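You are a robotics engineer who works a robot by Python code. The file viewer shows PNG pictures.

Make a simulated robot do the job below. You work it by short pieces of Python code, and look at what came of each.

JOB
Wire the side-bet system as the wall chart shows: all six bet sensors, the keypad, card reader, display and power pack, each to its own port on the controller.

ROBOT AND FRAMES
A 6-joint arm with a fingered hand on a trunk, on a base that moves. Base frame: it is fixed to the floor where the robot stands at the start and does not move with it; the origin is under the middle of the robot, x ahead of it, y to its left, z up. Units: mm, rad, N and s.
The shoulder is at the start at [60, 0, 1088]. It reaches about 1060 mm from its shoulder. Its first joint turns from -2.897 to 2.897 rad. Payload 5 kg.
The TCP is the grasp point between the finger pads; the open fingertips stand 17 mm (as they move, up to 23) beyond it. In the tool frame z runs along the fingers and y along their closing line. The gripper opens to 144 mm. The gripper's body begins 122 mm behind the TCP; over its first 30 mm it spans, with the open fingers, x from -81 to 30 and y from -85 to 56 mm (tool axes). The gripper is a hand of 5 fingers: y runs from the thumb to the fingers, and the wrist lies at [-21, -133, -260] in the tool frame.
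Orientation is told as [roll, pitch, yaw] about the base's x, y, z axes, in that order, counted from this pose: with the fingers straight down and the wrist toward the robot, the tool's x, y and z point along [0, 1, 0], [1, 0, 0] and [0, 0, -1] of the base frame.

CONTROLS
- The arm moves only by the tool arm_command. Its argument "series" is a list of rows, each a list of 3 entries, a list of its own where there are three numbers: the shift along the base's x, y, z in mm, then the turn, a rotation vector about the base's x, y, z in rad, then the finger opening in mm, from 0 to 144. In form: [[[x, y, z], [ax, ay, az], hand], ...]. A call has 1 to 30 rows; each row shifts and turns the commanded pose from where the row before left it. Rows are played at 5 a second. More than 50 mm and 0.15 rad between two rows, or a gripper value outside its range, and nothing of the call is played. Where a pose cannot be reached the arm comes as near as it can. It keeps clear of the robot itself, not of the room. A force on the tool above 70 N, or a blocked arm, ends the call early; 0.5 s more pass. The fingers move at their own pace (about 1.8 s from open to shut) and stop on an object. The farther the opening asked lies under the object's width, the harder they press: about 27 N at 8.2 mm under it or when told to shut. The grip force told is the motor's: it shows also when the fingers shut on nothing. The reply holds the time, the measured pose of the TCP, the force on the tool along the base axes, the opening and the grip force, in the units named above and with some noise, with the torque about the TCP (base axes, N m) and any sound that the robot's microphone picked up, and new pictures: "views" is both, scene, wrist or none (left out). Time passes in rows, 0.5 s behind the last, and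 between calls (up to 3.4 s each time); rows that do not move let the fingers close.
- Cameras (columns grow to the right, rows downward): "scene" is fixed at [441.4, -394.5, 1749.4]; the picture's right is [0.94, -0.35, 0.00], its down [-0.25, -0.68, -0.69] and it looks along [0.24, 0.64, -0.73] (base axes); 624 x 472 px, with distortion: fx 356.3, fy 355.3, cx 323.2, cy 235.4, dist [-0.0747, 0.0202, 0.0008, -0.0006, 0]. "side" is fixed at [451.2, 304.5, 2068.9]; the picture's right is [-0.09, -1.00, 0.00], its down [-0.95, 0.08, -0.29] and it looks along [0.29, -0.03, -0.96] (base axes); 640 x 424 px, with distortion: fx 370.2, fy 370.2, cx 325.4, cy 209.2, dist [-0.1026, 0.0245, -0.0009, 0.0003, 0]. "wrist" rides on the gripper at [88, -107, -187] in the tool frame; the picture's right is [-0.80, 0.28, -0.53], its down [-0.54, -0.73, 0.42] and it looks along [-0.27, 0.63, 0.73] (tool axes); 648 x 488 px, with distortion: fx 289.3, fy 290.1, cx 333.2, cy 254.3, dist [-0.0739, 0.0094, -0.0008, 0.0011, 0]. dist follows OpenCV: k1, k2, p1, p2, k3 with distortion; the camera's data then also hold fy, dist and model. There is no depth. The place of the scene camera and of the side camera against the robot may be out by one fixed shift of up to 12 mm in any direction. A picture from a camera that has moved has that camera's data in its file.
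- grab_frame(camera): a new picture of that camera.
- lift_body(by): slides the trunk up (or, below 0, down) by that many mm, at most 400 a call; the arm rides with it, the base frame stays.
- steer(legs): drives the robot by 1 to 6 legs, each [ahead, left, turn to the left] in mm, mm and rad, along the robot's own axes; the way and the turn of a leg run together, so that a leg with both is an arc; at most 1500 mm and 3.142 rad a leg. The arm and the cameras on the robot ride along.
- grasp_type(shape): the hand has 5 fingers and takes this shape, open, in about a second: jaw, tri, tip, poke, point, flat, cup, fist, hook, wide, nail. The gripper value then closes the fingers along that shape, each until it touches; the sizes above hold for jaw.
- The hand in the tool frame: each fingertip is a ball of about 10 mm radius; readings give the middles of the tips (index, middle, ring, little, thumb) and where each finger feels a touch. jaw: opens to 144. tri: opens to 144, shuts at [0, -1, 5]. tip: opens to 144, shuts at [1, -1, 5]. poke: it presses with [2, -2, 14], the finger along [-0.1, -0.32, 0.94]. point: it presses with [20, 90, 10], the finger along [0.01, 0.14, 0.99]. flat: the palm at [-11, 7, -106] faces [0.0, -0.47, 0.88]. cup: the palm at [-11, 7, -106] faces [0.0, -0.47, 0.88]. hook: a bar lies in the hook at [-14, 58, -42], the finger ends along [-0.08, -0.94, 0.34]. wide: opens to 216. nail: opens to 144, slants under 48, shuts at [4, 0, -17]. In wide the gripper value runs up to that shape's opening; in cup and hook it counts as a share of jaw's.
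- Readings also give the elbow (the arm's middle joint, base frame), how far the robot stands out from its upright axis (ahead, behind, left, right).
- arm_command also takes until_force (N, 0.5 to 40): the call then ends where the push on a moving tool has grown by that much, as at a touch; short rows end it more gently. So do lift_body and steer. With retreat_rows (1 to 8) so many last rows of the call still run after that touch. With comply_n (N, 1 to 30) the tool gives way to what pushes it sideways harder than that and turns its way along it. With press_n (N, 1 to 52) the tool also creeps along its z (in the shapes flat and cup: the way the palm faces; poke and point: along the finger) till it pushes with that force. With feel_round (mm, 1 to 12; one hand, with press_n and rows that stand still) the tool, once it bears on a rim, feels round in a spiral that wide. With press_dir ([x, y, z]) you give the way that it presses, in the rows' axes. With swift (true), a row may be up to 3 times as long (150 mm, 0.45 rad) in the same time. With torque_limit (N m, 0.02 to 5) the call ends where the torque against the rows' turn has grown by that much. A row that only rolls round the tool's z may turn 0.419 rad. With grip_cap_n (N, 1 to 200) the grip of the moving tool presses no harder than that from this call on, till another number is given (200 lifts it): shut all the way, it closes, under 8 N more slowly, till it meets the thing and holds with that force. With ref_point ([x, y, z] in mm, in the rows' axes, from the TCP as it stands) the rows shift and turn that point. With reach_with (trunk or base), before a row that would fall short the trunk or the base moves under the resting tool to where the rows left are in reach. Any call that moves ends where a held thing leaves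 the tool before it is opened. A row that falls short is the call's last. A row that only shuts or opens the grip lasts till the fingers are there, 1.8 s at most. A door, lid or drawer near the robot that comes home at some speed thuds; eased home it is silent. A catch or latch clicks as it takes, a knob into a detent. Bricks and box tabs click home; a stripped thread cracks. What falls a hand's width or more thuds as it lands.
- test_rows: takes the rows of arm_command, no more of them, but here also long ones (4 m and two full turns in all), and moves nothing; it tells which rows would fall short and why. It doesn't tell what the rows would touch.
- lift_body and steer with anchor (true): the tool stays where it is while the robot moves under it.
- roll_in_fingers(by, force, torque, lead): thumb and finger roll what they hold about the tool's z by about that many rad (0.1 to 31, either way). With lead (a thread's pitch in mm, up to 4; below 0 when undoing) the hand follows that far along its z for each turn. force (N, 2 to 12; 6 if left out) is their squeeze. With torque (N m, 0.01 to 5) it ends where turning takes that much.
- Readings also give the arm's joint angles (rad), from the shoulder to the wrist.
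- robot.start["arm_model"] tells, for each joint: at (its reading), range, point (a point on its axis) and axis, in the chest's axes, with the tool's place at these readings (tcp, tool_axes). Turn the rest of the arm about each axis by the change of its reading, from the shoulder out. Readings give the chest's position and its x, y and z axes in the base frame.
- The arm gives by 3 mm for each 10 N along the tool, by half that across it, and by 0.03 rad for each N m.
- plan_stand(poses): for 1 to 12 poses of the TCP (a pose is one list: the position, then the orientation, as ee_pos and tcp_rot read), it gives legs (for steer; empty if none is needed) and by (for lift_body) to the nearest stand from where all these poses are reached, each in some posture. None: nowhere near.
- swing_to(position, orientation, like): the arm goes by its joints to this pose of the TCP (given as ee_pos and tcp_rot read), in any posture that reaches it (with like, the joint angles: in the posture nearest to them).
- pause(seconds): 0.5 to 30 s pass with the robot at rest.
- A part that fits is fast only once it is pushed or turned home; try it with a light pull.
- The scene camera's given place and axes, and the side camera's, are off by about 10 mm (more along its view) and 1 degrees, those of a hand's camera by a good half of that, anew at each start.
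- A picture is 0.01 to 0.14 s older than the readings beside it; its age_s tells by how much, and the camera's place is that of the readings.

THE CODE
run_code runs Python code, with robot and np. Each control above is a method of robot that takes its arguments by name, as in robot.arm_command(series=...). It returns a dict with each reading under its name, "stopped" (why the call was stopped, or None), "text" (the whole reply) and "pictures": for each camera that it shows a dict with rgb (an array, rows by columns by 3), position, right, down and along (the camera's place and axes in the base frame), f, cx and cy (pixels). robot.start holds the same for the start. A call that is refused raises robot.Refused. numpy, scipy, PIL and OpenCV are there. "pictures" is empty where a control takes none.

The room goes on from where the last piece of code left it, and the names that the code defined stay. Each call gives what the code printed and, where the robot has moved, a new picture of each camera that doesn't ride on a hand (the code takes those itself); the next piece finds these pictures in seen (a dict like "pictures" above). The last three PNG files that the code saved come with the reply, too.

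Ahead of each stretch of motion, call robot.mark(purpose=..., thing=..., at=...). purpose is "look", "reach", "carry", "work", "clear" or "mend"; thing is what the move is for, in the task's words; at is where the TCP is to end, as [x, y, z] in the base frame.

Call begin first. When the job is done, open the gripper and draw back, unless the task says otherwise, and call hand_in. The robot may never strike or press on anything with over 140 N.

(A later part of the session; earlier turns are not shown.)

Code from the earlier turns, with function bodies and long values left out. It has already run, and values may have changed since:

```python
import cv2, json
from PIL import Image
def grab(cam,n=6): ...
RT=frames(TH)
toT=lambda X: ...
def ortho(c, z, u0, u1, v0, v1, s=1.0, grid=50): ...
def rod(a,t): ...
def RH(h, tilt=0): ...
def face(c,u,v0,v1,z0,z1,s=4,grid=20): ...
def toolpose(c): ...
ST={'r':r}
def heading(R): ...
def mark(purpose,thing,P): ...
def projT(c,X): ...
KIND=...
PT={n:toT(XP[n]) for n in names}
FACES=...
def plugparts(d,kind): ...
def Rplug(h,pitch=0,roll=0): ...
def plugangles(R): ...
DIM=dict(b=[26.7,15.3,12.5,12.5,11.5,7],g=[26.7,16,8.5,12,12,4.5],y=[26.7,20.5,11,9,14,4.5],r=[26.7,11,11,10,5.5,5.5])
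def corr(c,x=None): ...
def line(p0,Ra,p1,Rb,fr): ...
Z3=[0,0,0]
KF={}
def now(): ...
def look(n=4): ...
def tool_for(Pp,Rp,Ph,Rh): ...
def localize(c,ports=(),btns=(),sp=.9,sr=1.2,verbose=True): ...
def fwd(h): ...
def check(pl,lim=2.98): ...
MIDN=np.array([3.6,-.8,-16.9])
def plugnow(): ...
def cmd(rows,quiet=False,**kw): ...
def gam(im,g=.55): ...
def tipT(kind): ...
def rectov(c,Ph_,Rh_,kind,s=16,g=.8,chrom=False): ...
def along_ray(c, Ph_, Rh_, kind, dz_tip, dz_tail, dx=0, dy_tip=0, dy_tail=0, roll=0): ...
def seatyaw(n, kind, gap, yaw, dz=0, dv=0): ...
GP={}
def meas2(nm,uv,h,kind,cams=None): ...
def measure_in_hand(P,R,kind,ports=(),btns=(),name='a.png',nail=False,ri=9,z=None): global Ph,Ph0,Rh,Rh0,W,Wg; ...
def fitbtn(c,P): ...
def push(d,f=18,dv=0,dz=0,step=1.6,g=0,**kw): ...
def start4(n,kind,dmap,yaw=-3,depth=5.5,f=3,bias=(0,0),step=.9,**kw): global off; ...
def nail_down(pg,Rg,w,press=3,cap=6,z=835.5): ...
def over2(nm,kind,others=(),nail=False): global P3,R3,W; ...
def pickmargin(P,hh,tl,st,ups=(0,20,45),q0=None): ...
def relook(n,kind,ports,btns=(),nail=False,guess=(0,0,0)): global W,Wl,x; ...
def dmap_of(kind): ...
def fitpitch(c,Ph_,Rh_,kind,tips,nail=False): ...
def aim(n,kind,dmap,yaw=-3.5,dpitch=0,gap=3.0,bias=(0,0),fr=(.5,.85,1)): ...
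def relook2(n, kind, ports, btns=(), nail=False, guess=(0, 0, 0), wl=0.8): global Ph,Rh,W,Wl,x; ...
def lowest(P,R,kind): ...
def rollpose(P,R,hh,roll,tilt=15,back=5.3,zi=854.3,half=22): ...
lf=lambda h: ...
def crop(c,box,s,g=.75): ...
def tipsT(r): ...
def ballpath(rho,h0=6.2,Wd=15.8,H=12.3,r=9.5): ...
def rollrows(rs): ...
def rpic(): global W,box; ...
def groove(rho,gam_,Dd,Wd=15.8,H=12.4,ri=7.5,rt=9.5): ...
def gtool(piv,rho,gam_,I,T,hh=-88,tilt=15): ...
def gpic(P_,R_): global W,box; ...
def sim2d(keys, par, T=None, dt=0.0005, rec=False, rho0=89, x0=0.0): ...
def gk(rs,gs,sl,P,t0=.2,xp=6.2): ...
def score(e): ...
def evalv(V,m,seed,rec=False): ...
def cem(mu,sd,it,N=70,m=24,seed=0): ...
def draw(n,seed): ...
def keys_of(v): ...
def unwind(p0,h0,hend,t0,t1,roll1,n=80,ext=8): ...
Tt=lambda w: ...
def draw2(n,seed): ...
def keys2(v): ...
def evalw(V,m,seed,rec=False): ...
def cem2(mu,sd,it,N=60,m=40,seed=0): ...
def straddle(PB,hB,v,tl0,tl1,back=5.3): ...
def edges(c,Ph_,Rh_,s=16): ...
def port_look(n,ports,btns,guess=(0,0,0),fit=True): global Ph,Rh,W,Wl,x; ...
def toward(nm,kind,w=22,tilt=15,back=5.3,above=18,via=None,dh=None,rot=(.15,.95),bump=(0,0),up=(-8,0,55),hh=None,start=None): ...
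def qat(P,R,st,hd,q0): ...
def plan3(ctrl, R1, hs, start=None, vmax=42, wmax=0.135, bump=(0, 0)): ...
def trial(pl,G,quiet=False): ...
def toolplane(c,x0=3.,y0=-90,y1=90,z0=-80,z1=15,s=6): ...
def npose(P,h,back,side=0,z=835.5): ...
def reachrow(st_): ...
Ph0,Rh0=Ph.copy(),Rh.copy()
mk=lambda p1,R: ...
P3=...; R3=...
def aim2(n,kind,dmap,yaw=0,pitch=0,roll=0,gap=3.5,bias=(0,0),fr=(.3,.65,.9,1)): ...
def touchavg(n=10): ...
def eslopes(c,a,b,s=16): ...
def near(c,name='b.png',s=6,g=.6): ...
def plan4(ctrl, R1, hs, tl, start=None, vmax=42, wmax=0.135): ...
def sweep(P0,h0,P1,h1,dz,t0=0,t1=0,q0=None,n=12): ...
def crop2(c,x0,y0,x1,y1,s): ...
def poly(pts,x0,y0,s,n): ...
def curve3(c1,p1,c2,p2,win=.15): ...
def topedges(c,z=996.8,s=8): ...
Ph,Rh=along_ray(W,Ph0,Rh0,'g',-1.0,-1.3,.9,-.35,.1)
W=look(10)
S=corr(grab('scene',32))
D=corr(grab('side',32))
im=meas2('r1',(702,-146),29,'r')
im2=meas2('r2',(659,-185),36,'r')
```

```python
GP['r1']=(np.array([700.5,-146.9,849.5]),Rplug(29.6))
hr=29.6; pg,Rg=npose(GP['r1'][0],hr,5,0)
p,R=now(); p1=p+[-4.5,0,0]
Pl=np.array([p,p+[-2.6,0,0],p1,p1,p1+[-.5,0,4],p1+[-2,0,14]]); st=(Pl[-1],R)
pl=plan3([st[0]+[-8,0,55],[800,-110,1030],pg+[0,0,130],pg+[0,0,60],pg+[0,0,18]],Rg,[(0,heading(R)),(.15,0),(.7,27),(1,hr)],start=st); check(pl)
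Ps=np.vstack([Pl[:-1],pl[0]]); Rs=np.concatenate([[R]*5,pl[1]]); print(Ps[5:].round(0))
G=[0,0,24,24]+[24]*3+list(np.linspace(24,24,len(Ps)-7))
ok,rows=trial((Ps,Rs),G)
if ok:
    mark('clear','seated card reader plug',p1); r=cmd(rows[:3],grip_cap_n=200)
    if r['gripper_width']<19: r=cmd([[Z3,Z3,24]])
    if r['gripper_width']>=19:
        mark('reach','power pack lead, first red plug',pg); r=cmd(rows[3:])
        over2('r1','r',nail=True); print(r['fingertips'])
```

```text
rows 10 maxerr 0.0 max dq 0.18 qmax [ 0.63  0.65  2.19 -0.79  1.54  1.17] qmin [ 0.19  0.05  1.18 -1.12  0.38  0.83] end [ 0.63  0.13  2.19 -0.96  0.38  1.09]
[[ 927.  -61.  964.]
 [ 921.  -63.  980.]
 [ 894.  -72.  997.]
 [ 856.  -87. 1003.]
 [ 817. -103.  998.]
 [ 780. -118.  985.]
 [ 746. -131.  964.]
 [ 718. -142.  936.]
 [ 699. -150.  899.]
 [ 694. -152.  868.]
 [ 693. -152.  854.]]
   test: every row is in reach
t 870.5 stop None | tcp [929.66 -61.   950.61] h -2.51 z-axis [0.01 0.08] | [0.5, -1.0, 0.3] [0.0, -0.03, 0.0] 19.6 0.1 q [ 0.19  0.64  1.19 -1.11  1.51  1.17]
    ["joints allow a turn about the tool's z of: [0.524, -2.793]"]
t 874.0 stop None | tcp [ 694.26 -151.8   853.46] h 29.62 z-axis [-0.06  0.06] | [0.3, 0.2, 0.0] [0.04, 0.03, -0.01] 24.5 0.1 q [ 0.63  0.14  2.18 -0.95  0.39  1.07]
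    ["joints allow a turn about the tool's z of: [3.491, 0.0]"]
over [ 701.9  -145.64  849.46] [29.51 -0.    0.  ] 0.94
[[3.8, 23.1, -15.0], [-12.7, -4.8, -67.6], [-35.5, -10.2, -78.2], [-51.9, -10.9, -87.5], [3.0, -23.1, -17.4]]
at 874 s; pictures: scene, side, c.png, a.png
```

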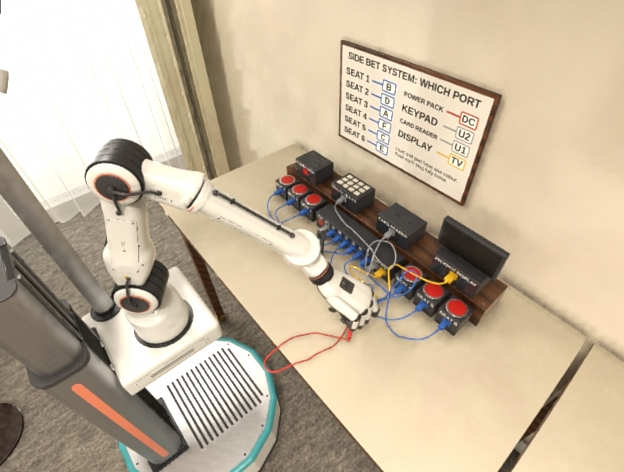

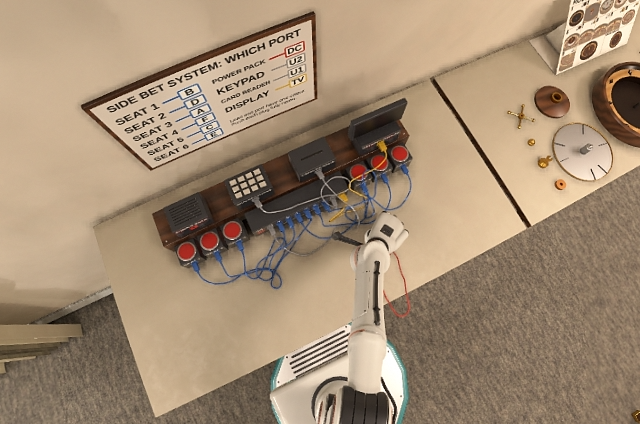

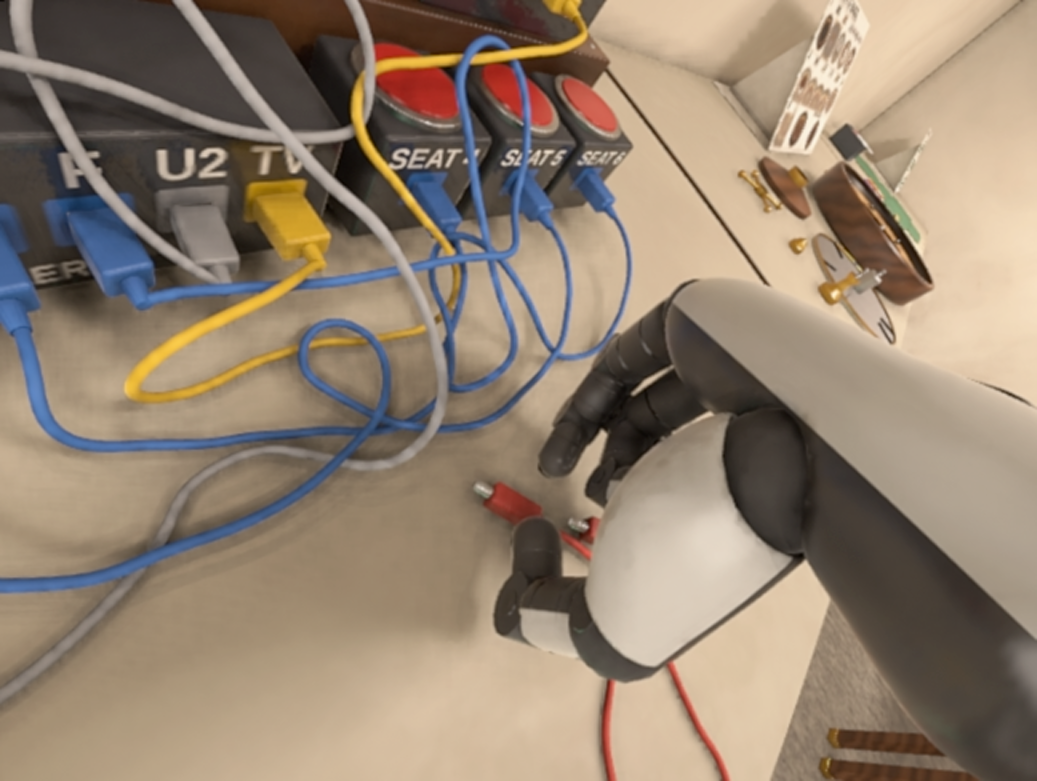

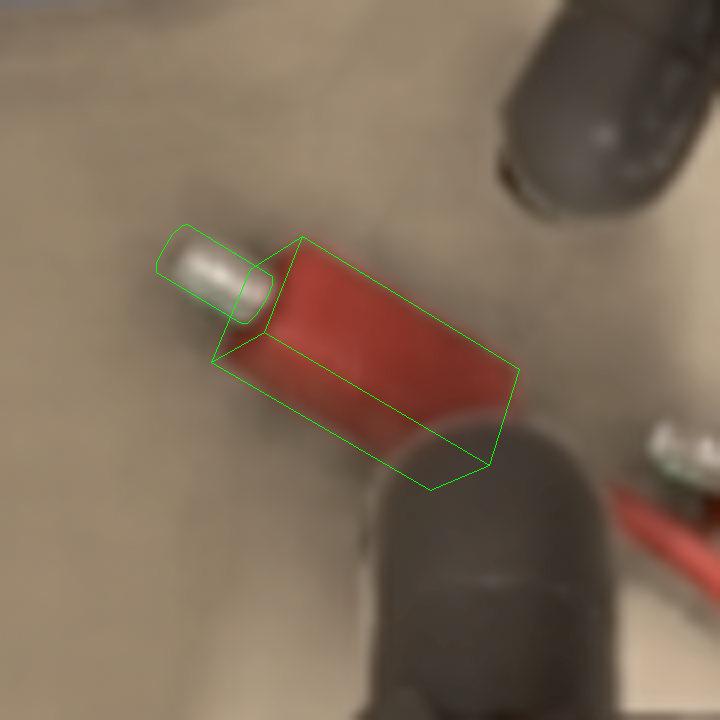

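```python
W=look(20); Pk,Rk=P3.copy(),R3.copy()
im=crop2(W,295,165,455,415,5); im=gam(im,.7)
pT,RTl=toolpose(W['raw'])
for ang,col in ((20,(255,0,0)),(37,(0,255,0)),(55,(0,0,255))):
    for t,sg in ((ST['r']['fingertips'][0],1),(ST['r']['fingertips'][4],-1)):
        for k in (0,10,20,30,40):
            X=pT+RTl@(np.array(t)+k*np.array([.07 if sg>0 else .0,sg*np.cos(np.radians(ang)),-np.sin(np.radians(ang))])); uv=projT(W,X)
            cv2.circle(im,tuple(np.round((uv-[295,165]+.5)*5).astype(int)),3,col,-1)
Image.fromarray(im).save('a.png')
ims=[]
for k in ('V3','Wl3','Wl_a','Wl2','W2'):
    c=globals()[k]; ims.append(np.vstack([gam(face(c,871.8,168,208,858,898,7,0),.6),gam(face(c,951.8,348,388,943,983,7,0),.6)]))
Image.fromarray(np.hstack(ims)).save('b.png')
```

```text
at 874 s; pictures: a.png, b.png
```

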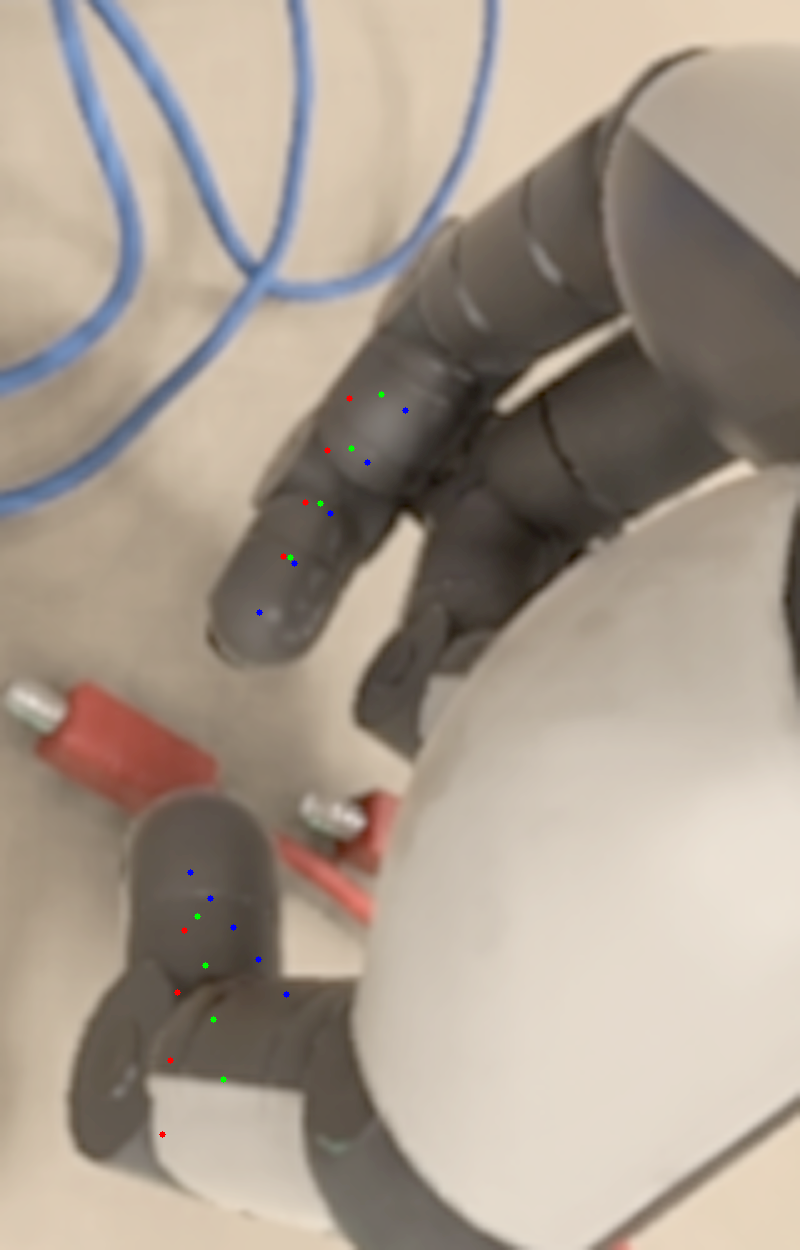

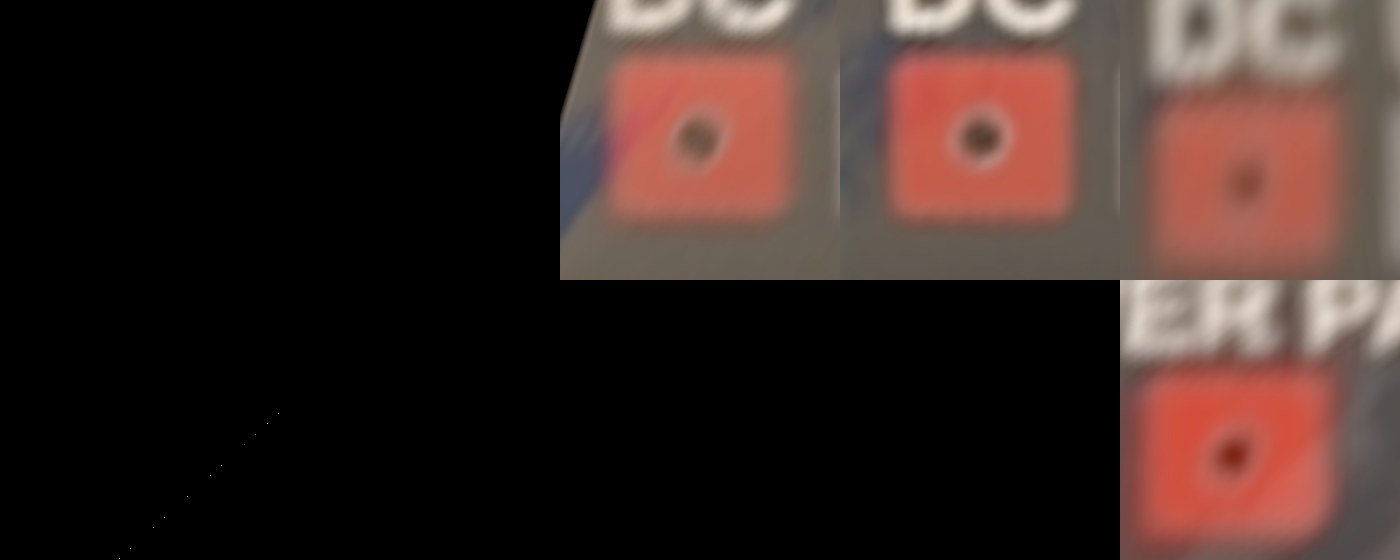

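```python
hr=plugangles(Rk)[0]; Rg=RH(hr,0)@rod(np.array([1.,0,0]),np.radians(-5))
pg=Pk-7*fwd(hr)-Rg@MIDN; pg[2]=836.3; print(pg)
p,R=now(); Ps,Rs,_=line(p,R,pg,Rg,[.22,.55,.85,1]); ok,rows=trial((Ps,Rs),21)
if ok:
    r=nail_down(pg,Rg,21,z=836.3)
    if r: measure_in_hand(Pk,Rk,'r',nail=True); near(W)
```

```text
[ 693.79 -152.83  836.3 ]
   test: every row is in reach
t 875.3 stop None | tcp [ 694.19 -152.98  836.06] h 29.55 z-axis [ 2.46 -4.33] | [0.4, 0.0, 1.3] [0.04, -0.01, 0.02] 20.4 0.1 q [ 0.61  0.15  2.26 -1.5   0.34  1.66]
    ['touch: [-, -, -, -, [3.2, -23.3, -7.1]]', "joints allow a turn about the tool's z of: [3.316, -4.189]"]
t 877.0 stop None | tcp [ 694.39 -153.07  833.18] h 29.55 z-axis [ 2.46 -4.31] | [-0.5, -0.4, 2.0] [0.06, 0.06, -0.03] 9.5 5.8 q [ 0.61  0.15  2.26 -1.5   0.34  1.67]
    ['mean force: [-0.49, 0.38, 2.27]', 'touch: [[4.9, 4.1, -16.4], -, -, -, [2.6, -9.1, -14.8]]', "joints allow a turn about the tool's z of: [3.316, -4.189]"]
[4.7, 12.7, -17.6] [3.2, -15.8, -19.7] [-0.6 -0.2  2. ] true [ 694.69 -153.15  833.86] read [ 695.22 -153.43  834.2 ]
plug [ 701.82 -144.77  849.46] [30.02 -0.    0.  ] 1.12 Ph [ 10.35  -2.42 -15.86] yaw in hand 0.5
at 877 s; pictures: scene, side, a.png, b.png
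```

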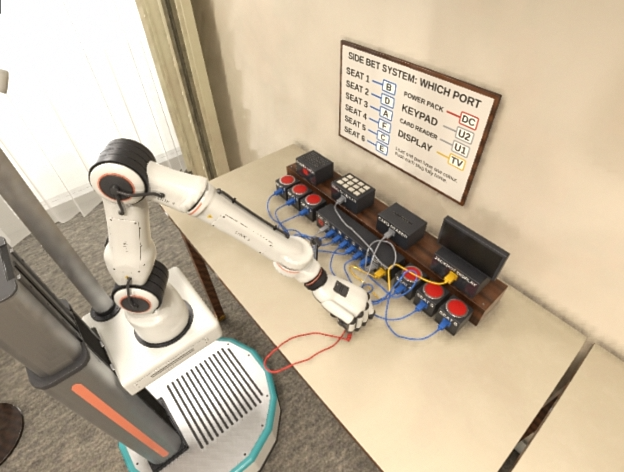

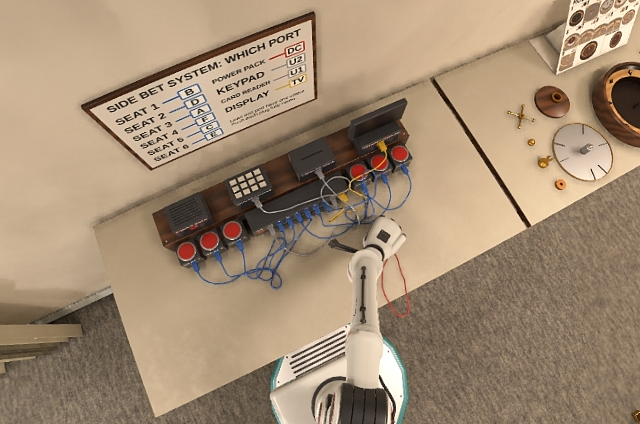

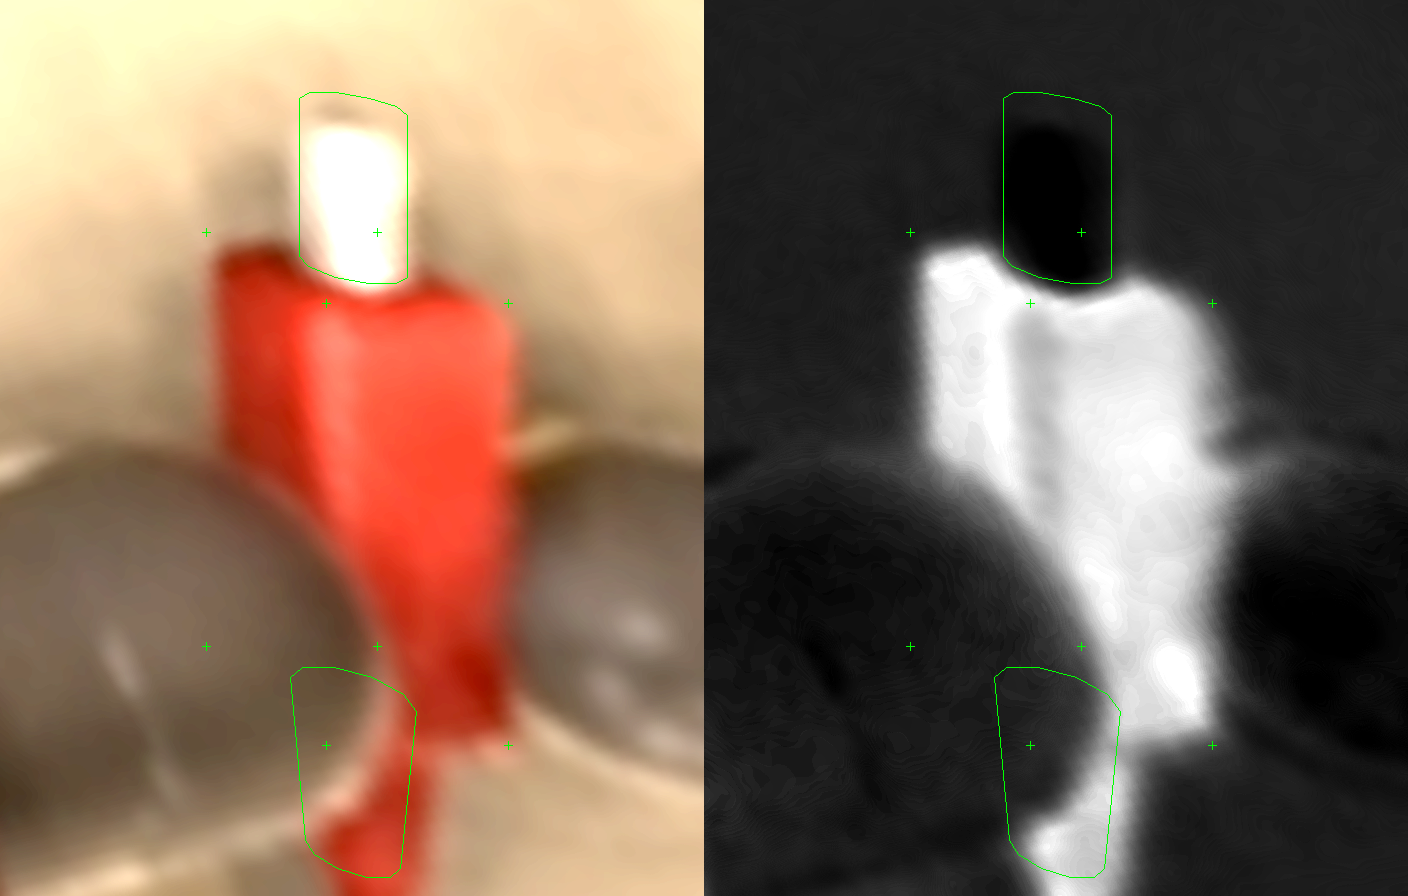

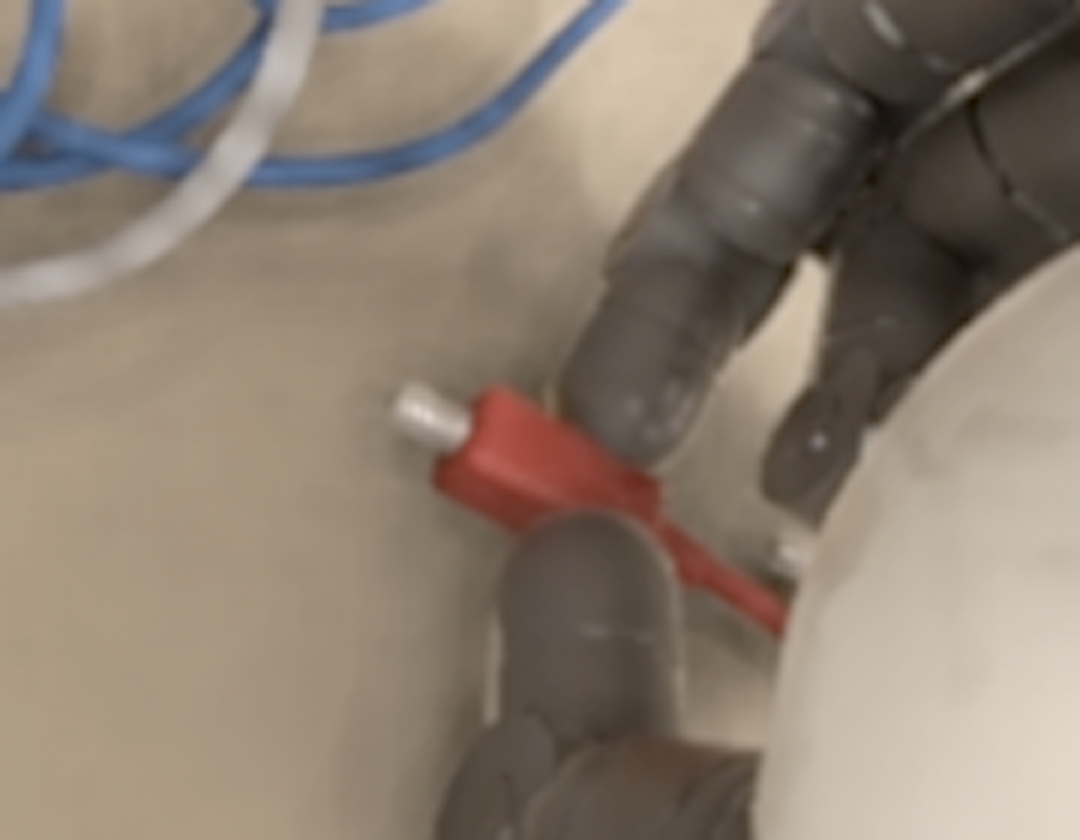

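```python
p,R=now(); pe,Re=tool_for(seatyaw('DC','r',10,-1,1.5,0),Rplug(-1,0,-3),Ph,Rh); print(pe,heading(Re))
Pl=np.array([p,p+[0,0,3],p+[0,0,9],p+[0,1,18]]); st=(Pl[-1],R)
pl=plan3([st[0]+[0,15,50],[715,60,925],[770,190,925],pe+[-12,0,28],pe],Re,[(0,heading(R)),(.3,28),(.75,2),(1,heading(Re))],start=st,vmax=36)
check(pl); Ps=np.vstack([Pl[:-1],pl[0]]); Rs=np.concatenate([[R]*3,pl[1]])
print([(P_+R_@Ph).round(0).astype(int).tolist() for P_,R_ in zip(Ps,Rs)])
ok,rows=trial((Ps,Rs),0); print(len(rows))
if ok:
    mark('carry','power pack lead to port DC',pe)
    r=cmd(rows,grip_cap_n=10)
    W=look(20); Image.fromarray(cv2.resize(gam(W['rgb'],.8),None,fx=2,fy=2,interpolation=cv2.INTER_CUBIC)).save('c.png')
    print((tipT('r')-PT['DC']).round(2),plugangles(plugnow()[1]).round(1),r['fingertips'][0],r['fingertips'][4])
    Image.fromarray(np.hstack([rectov(W,Ph,Rh,'r'),rectov(W,Ph,Rh,'r',chrom=True)])).save('a.png'); near(W)
```

```text
[827.98 184.06 864.54] -1.4555442336004292
rows 14 maxerr 0.0 max dq 0.22 qmax [ 0.61  0.49  2.31 -1.21  1.59  1.76] qmin [-0.29 -0.07  1.71 -1.5   0.34  1.38] end [-0.29  0.49  1.71 -1.24  1.58  1.76]
[[702, -145, 849], [702, -145, 852], [702, -145, 858], [702, -144, 867], [702, -137, 878], [704, -114, 892], [709, -84, 904], [715, -52, 912], [721, -20, 918], [729, 12, 923], [738, 43, 926], [749, 74, 927], [761, 105, 927], [776, 134, 925], [794, 161, 919], [815, 182, 907], [833, 188, 890], [838, 188, 880]]
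   test: every row is in reach
17
t 880.9 stop None | tcp [828.27 184.16 865.75] h -1.41 z-axis [-0.18 -7.94] | [0.1, 0.3, -0.9] [-0.02, 0.02, 0.02] 6.9 9.7 q [-0.28  0.49  1.7  -1.24  1.58  1.75]
    ['touch: [[4.5, 4.9, -15.7], -, -, -, [2.5, -7.2, -16.7]]', "joints allow a turn about the tool's z of: [2.094, -1.396]"]
[-9.38  0.3   3.14] [-0.9 -0.1 -3.1] [4.9, 12.4, -16.0] [3.0, -15.8, -17.9]
at 881 s; pictures: scene, side, c.png, a.png, b.png
```

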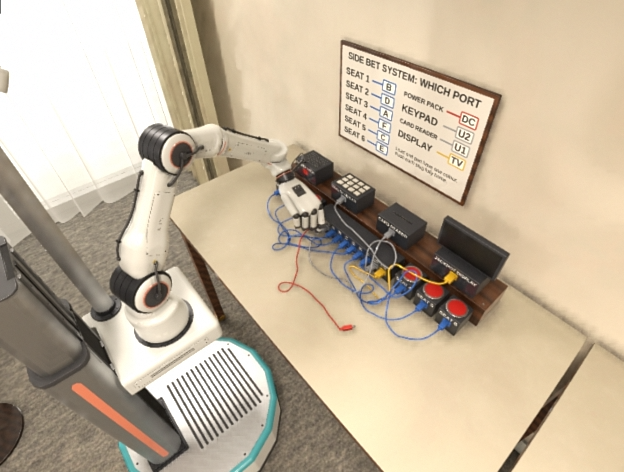

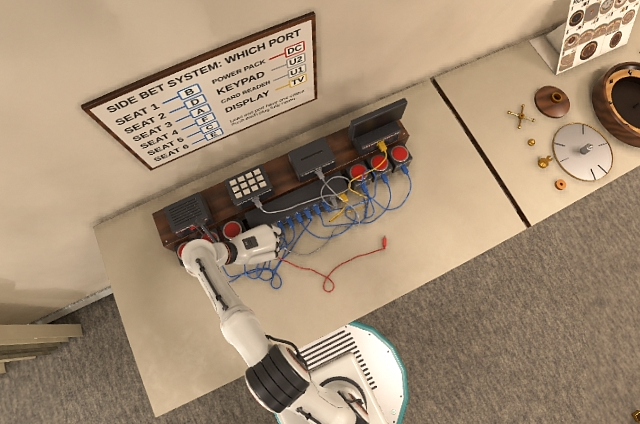

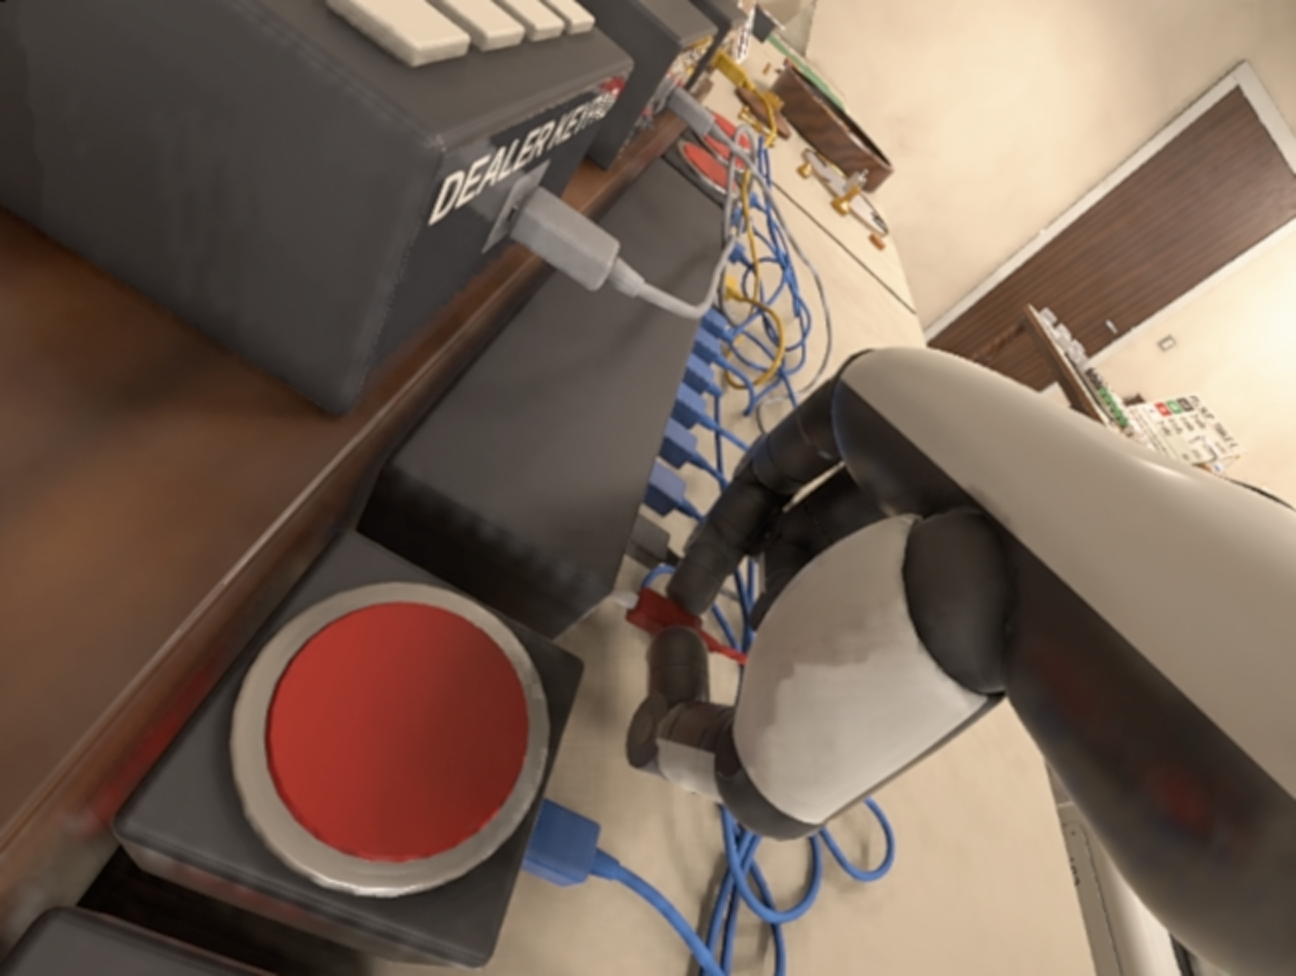

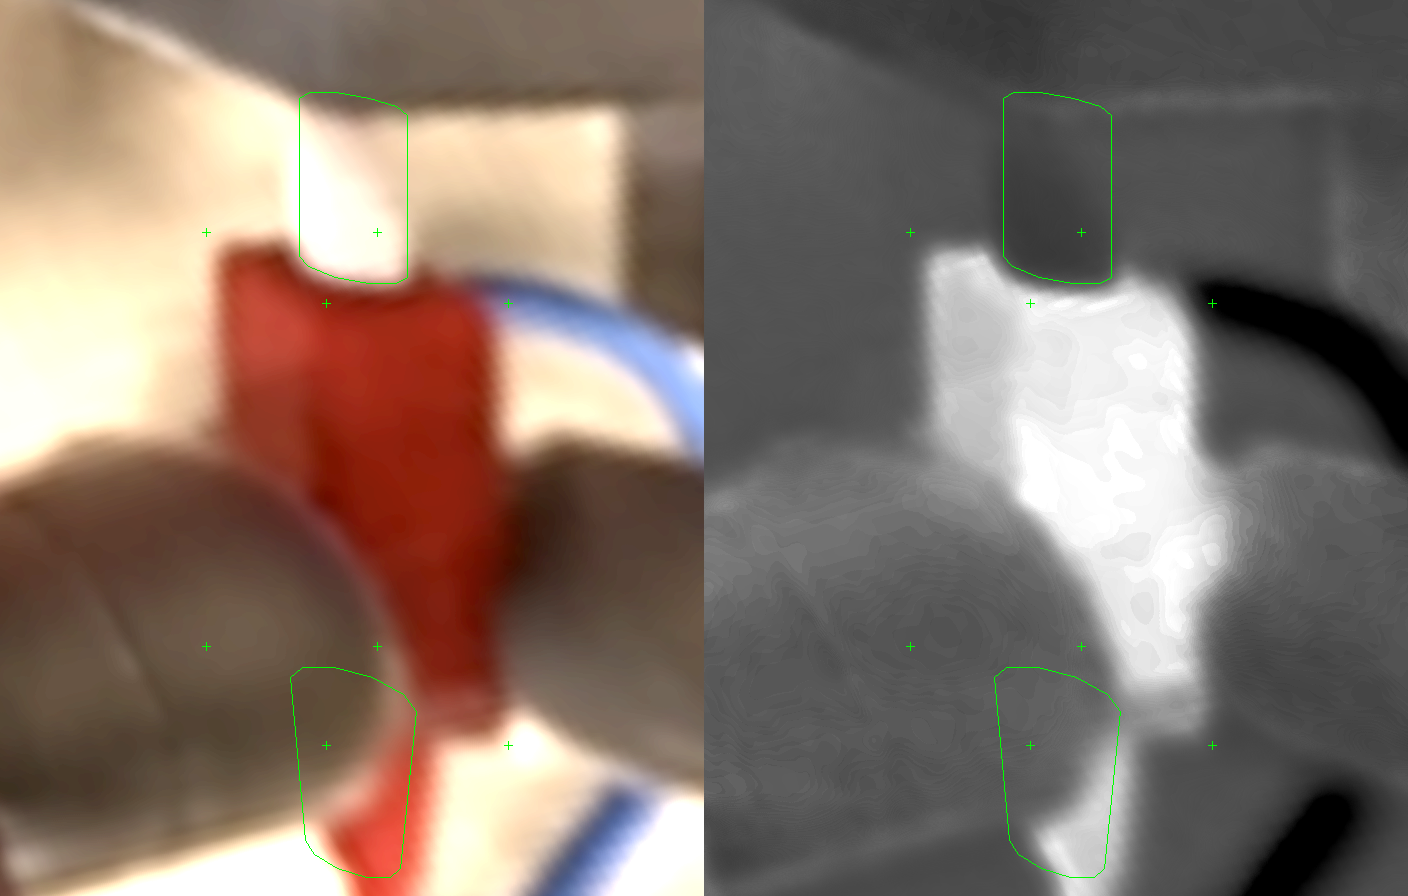

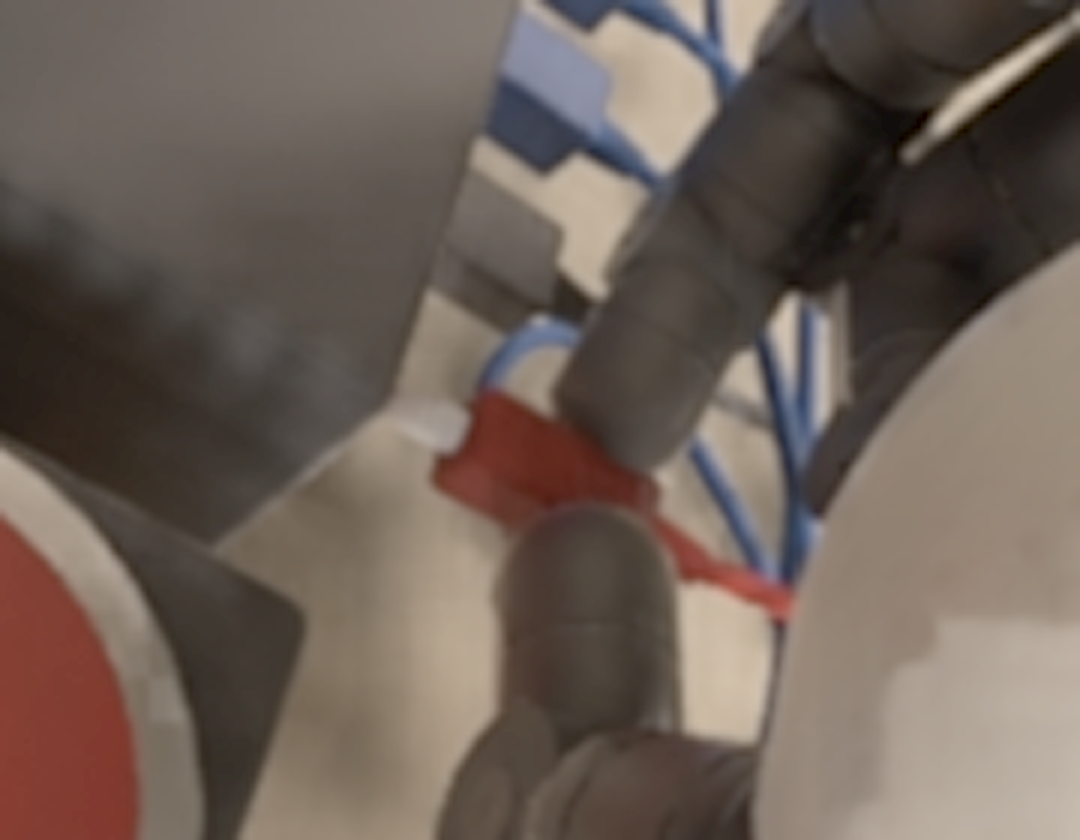

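```python
W=look(32); Wl,x=localize(W,[],['bt3'],sp=1.2); fb=fitbtn(W,PT['bt3']); print(fb[0]-PT['bt3'],fb[2:],RT@W['position'],KF['S'].diagonal(),toT(ST['r']['ee_pos']),KF['true'][0])
def seated_ov(c,names,box,s=8,g=.6):
    im=crop2(c,*box,s); im=gam(im,g/.8)
    for n in names:
        k=KIND[n] if KIND[n] in DIM else 'b'; P=PT[n]+[-1.2-DIM[k][0]/2,0,0]; X=plugparts(DIM[k],k)[0]; uv=projT(c,P+X); cl=RT@c['position']-P
        for f,nn in FACES:
            if np.dot(cl-X[f].mean(0),nn)>0: cv2.polylines(im,[np.round((uv[f]-box[:2]+.5)*s).astype(np.int32)],True,(0,255,0),1)
    return im
Image.fromarray(np.hstack([seated_ov(Wl,['U1','A','B','C'],(295,185,365,305),8),seated_ov(Wl,['S3'],(245,360,315,480),8)])).save('a.png')
Image.fromarray(gam(ortho(Wl,912.5,850,960,170,320,7,10),.55)).save('b.png')
```

```text
loc [-0.52 -1.03  0.34  0.07 -0.05 -0.02] {'bt3': [0.0, -0.0]}
[0.57 1.16 0.  ] (np.float64(25.526614930239603), np.float64(0.17651703855701342)) [ 920.92  313.32 1039.68] [0.17 0.16 0.29] [828.74 184.36 866.8 ] [828.58 184.28 866.24]
at 881 s; pictures: a.png, b.png
```

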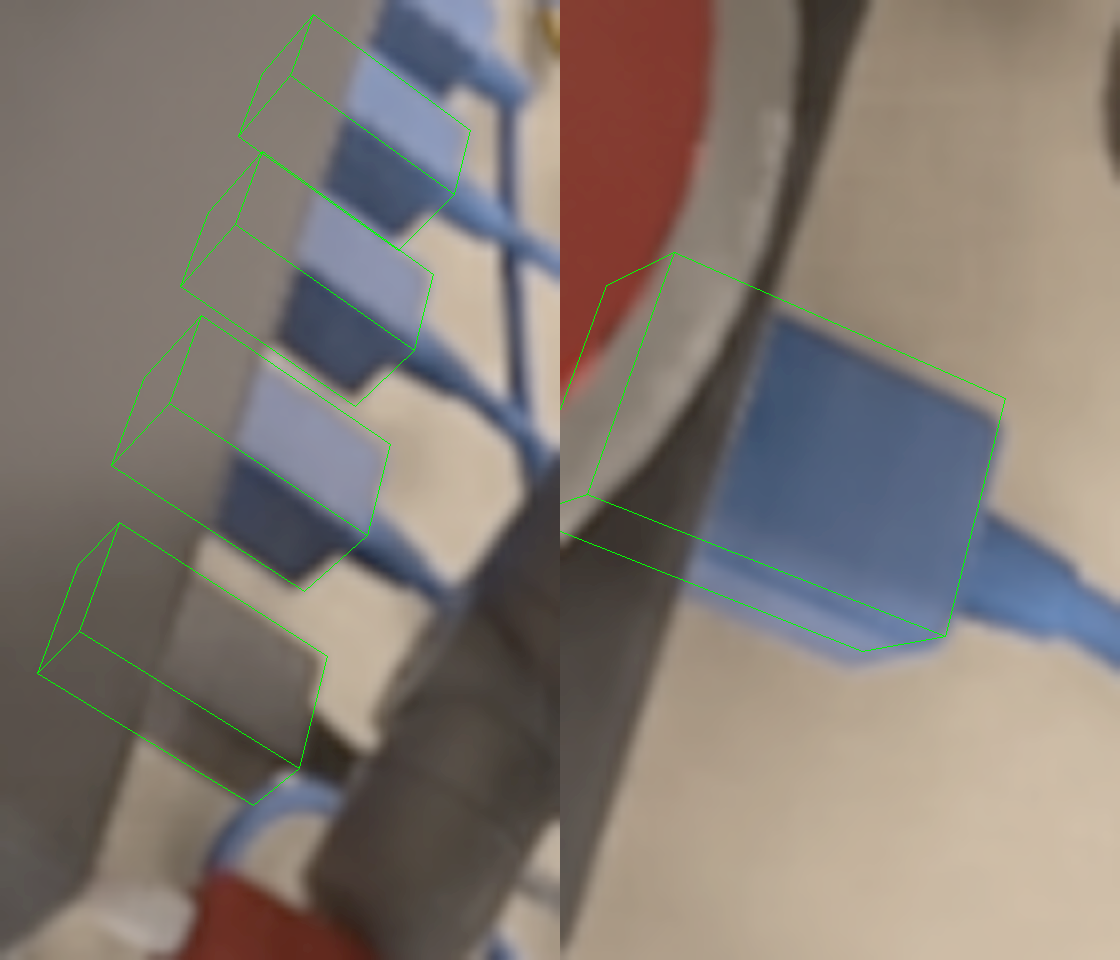

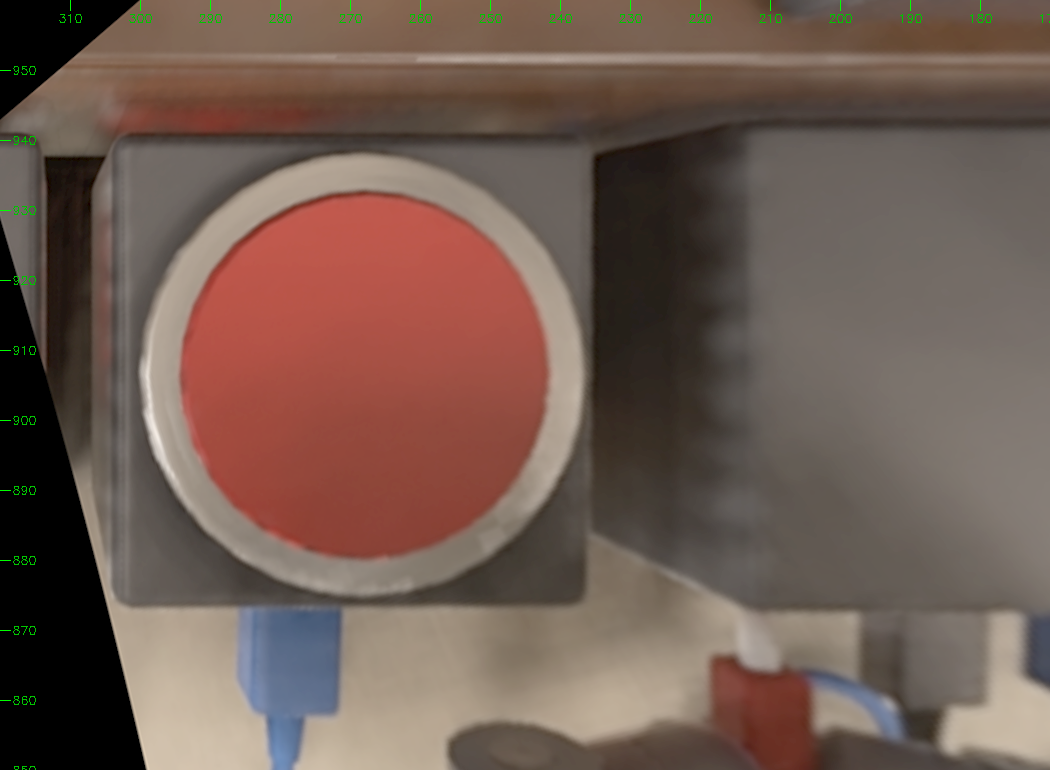

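```python
Ph,Rh=along_ray(W,Ph0,Rh0,'r',-1.9,-1.8,.1,.3,0); dm=np.array([-.5,-.9,0.])
print((tipT('r')+dm-PT['DC']).round(2),plugangles(plugnow()[1]).round(1))
mark('work','red plug into port DC',now()[0]+[19,0,0])
r=start4('DC','r',dm,yaw=-1,depth=6.5,f=3.5,grip_cap_n=10)
W=look(16); near(W); Wl,x=localize(W,[],['bt3'],sp=1.2); Image.fromarray(np.hstack([rectov(W,Ph,Rh,'r'),rectov(W,Ph,Rh,'r',chrom=True)])).save('a.png')
print(dmap_of('r'),toT(r['torque']))
```

```text
[-10.65  -1.74   1.3 ] [-0.6 -0.3 -3.1]
   tip-port [-10.7  -1.7   1.3] yaw -0.6 first step [ 7.65  1.77 -1.3 ]
t 883.8 stop stopped in row 12: the force on the tool changed by as much as was asked; the commanded pose now lies on the row's line, as far along as the tool got | tcp [843.2  186.17 864.02] h -1.81 z-axis [-0.26 -7.95] | [-1.0, -1.3, 0.3] [0.02, -0.07, -0.03] 6.9 9.6 q [-0.28  0.53  1.65 -1.24  1.61  1.73]
    ['touch: [[3.6, 7.5, -14.9], -, -, -, [2.0, -7.4, -15.7]]', "joints allow a turn about the tool's z of: [2.094, -1.396]", "stopped in row 12: the force on the tool changed by as much as was asked; the commanded pose now lies on the row's line, as far along as the tool got"]
   rows 13 force [-1.4 -0.9  0.3] tip-port [ 3.8 -0.2 -1.1] [4.9, 12.4, -16.0] [3.0, -15.8, -17.9]
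loc [-1.67 -1.39  0.62  0.09 -0.09  0.02] {'bt3': [0.0, -0.0]}
[-1.67 -1.39  0.63] [-0.01 -0.07 -0.03]
at 884 s; pictures: scene, side, b.png, a.png
```

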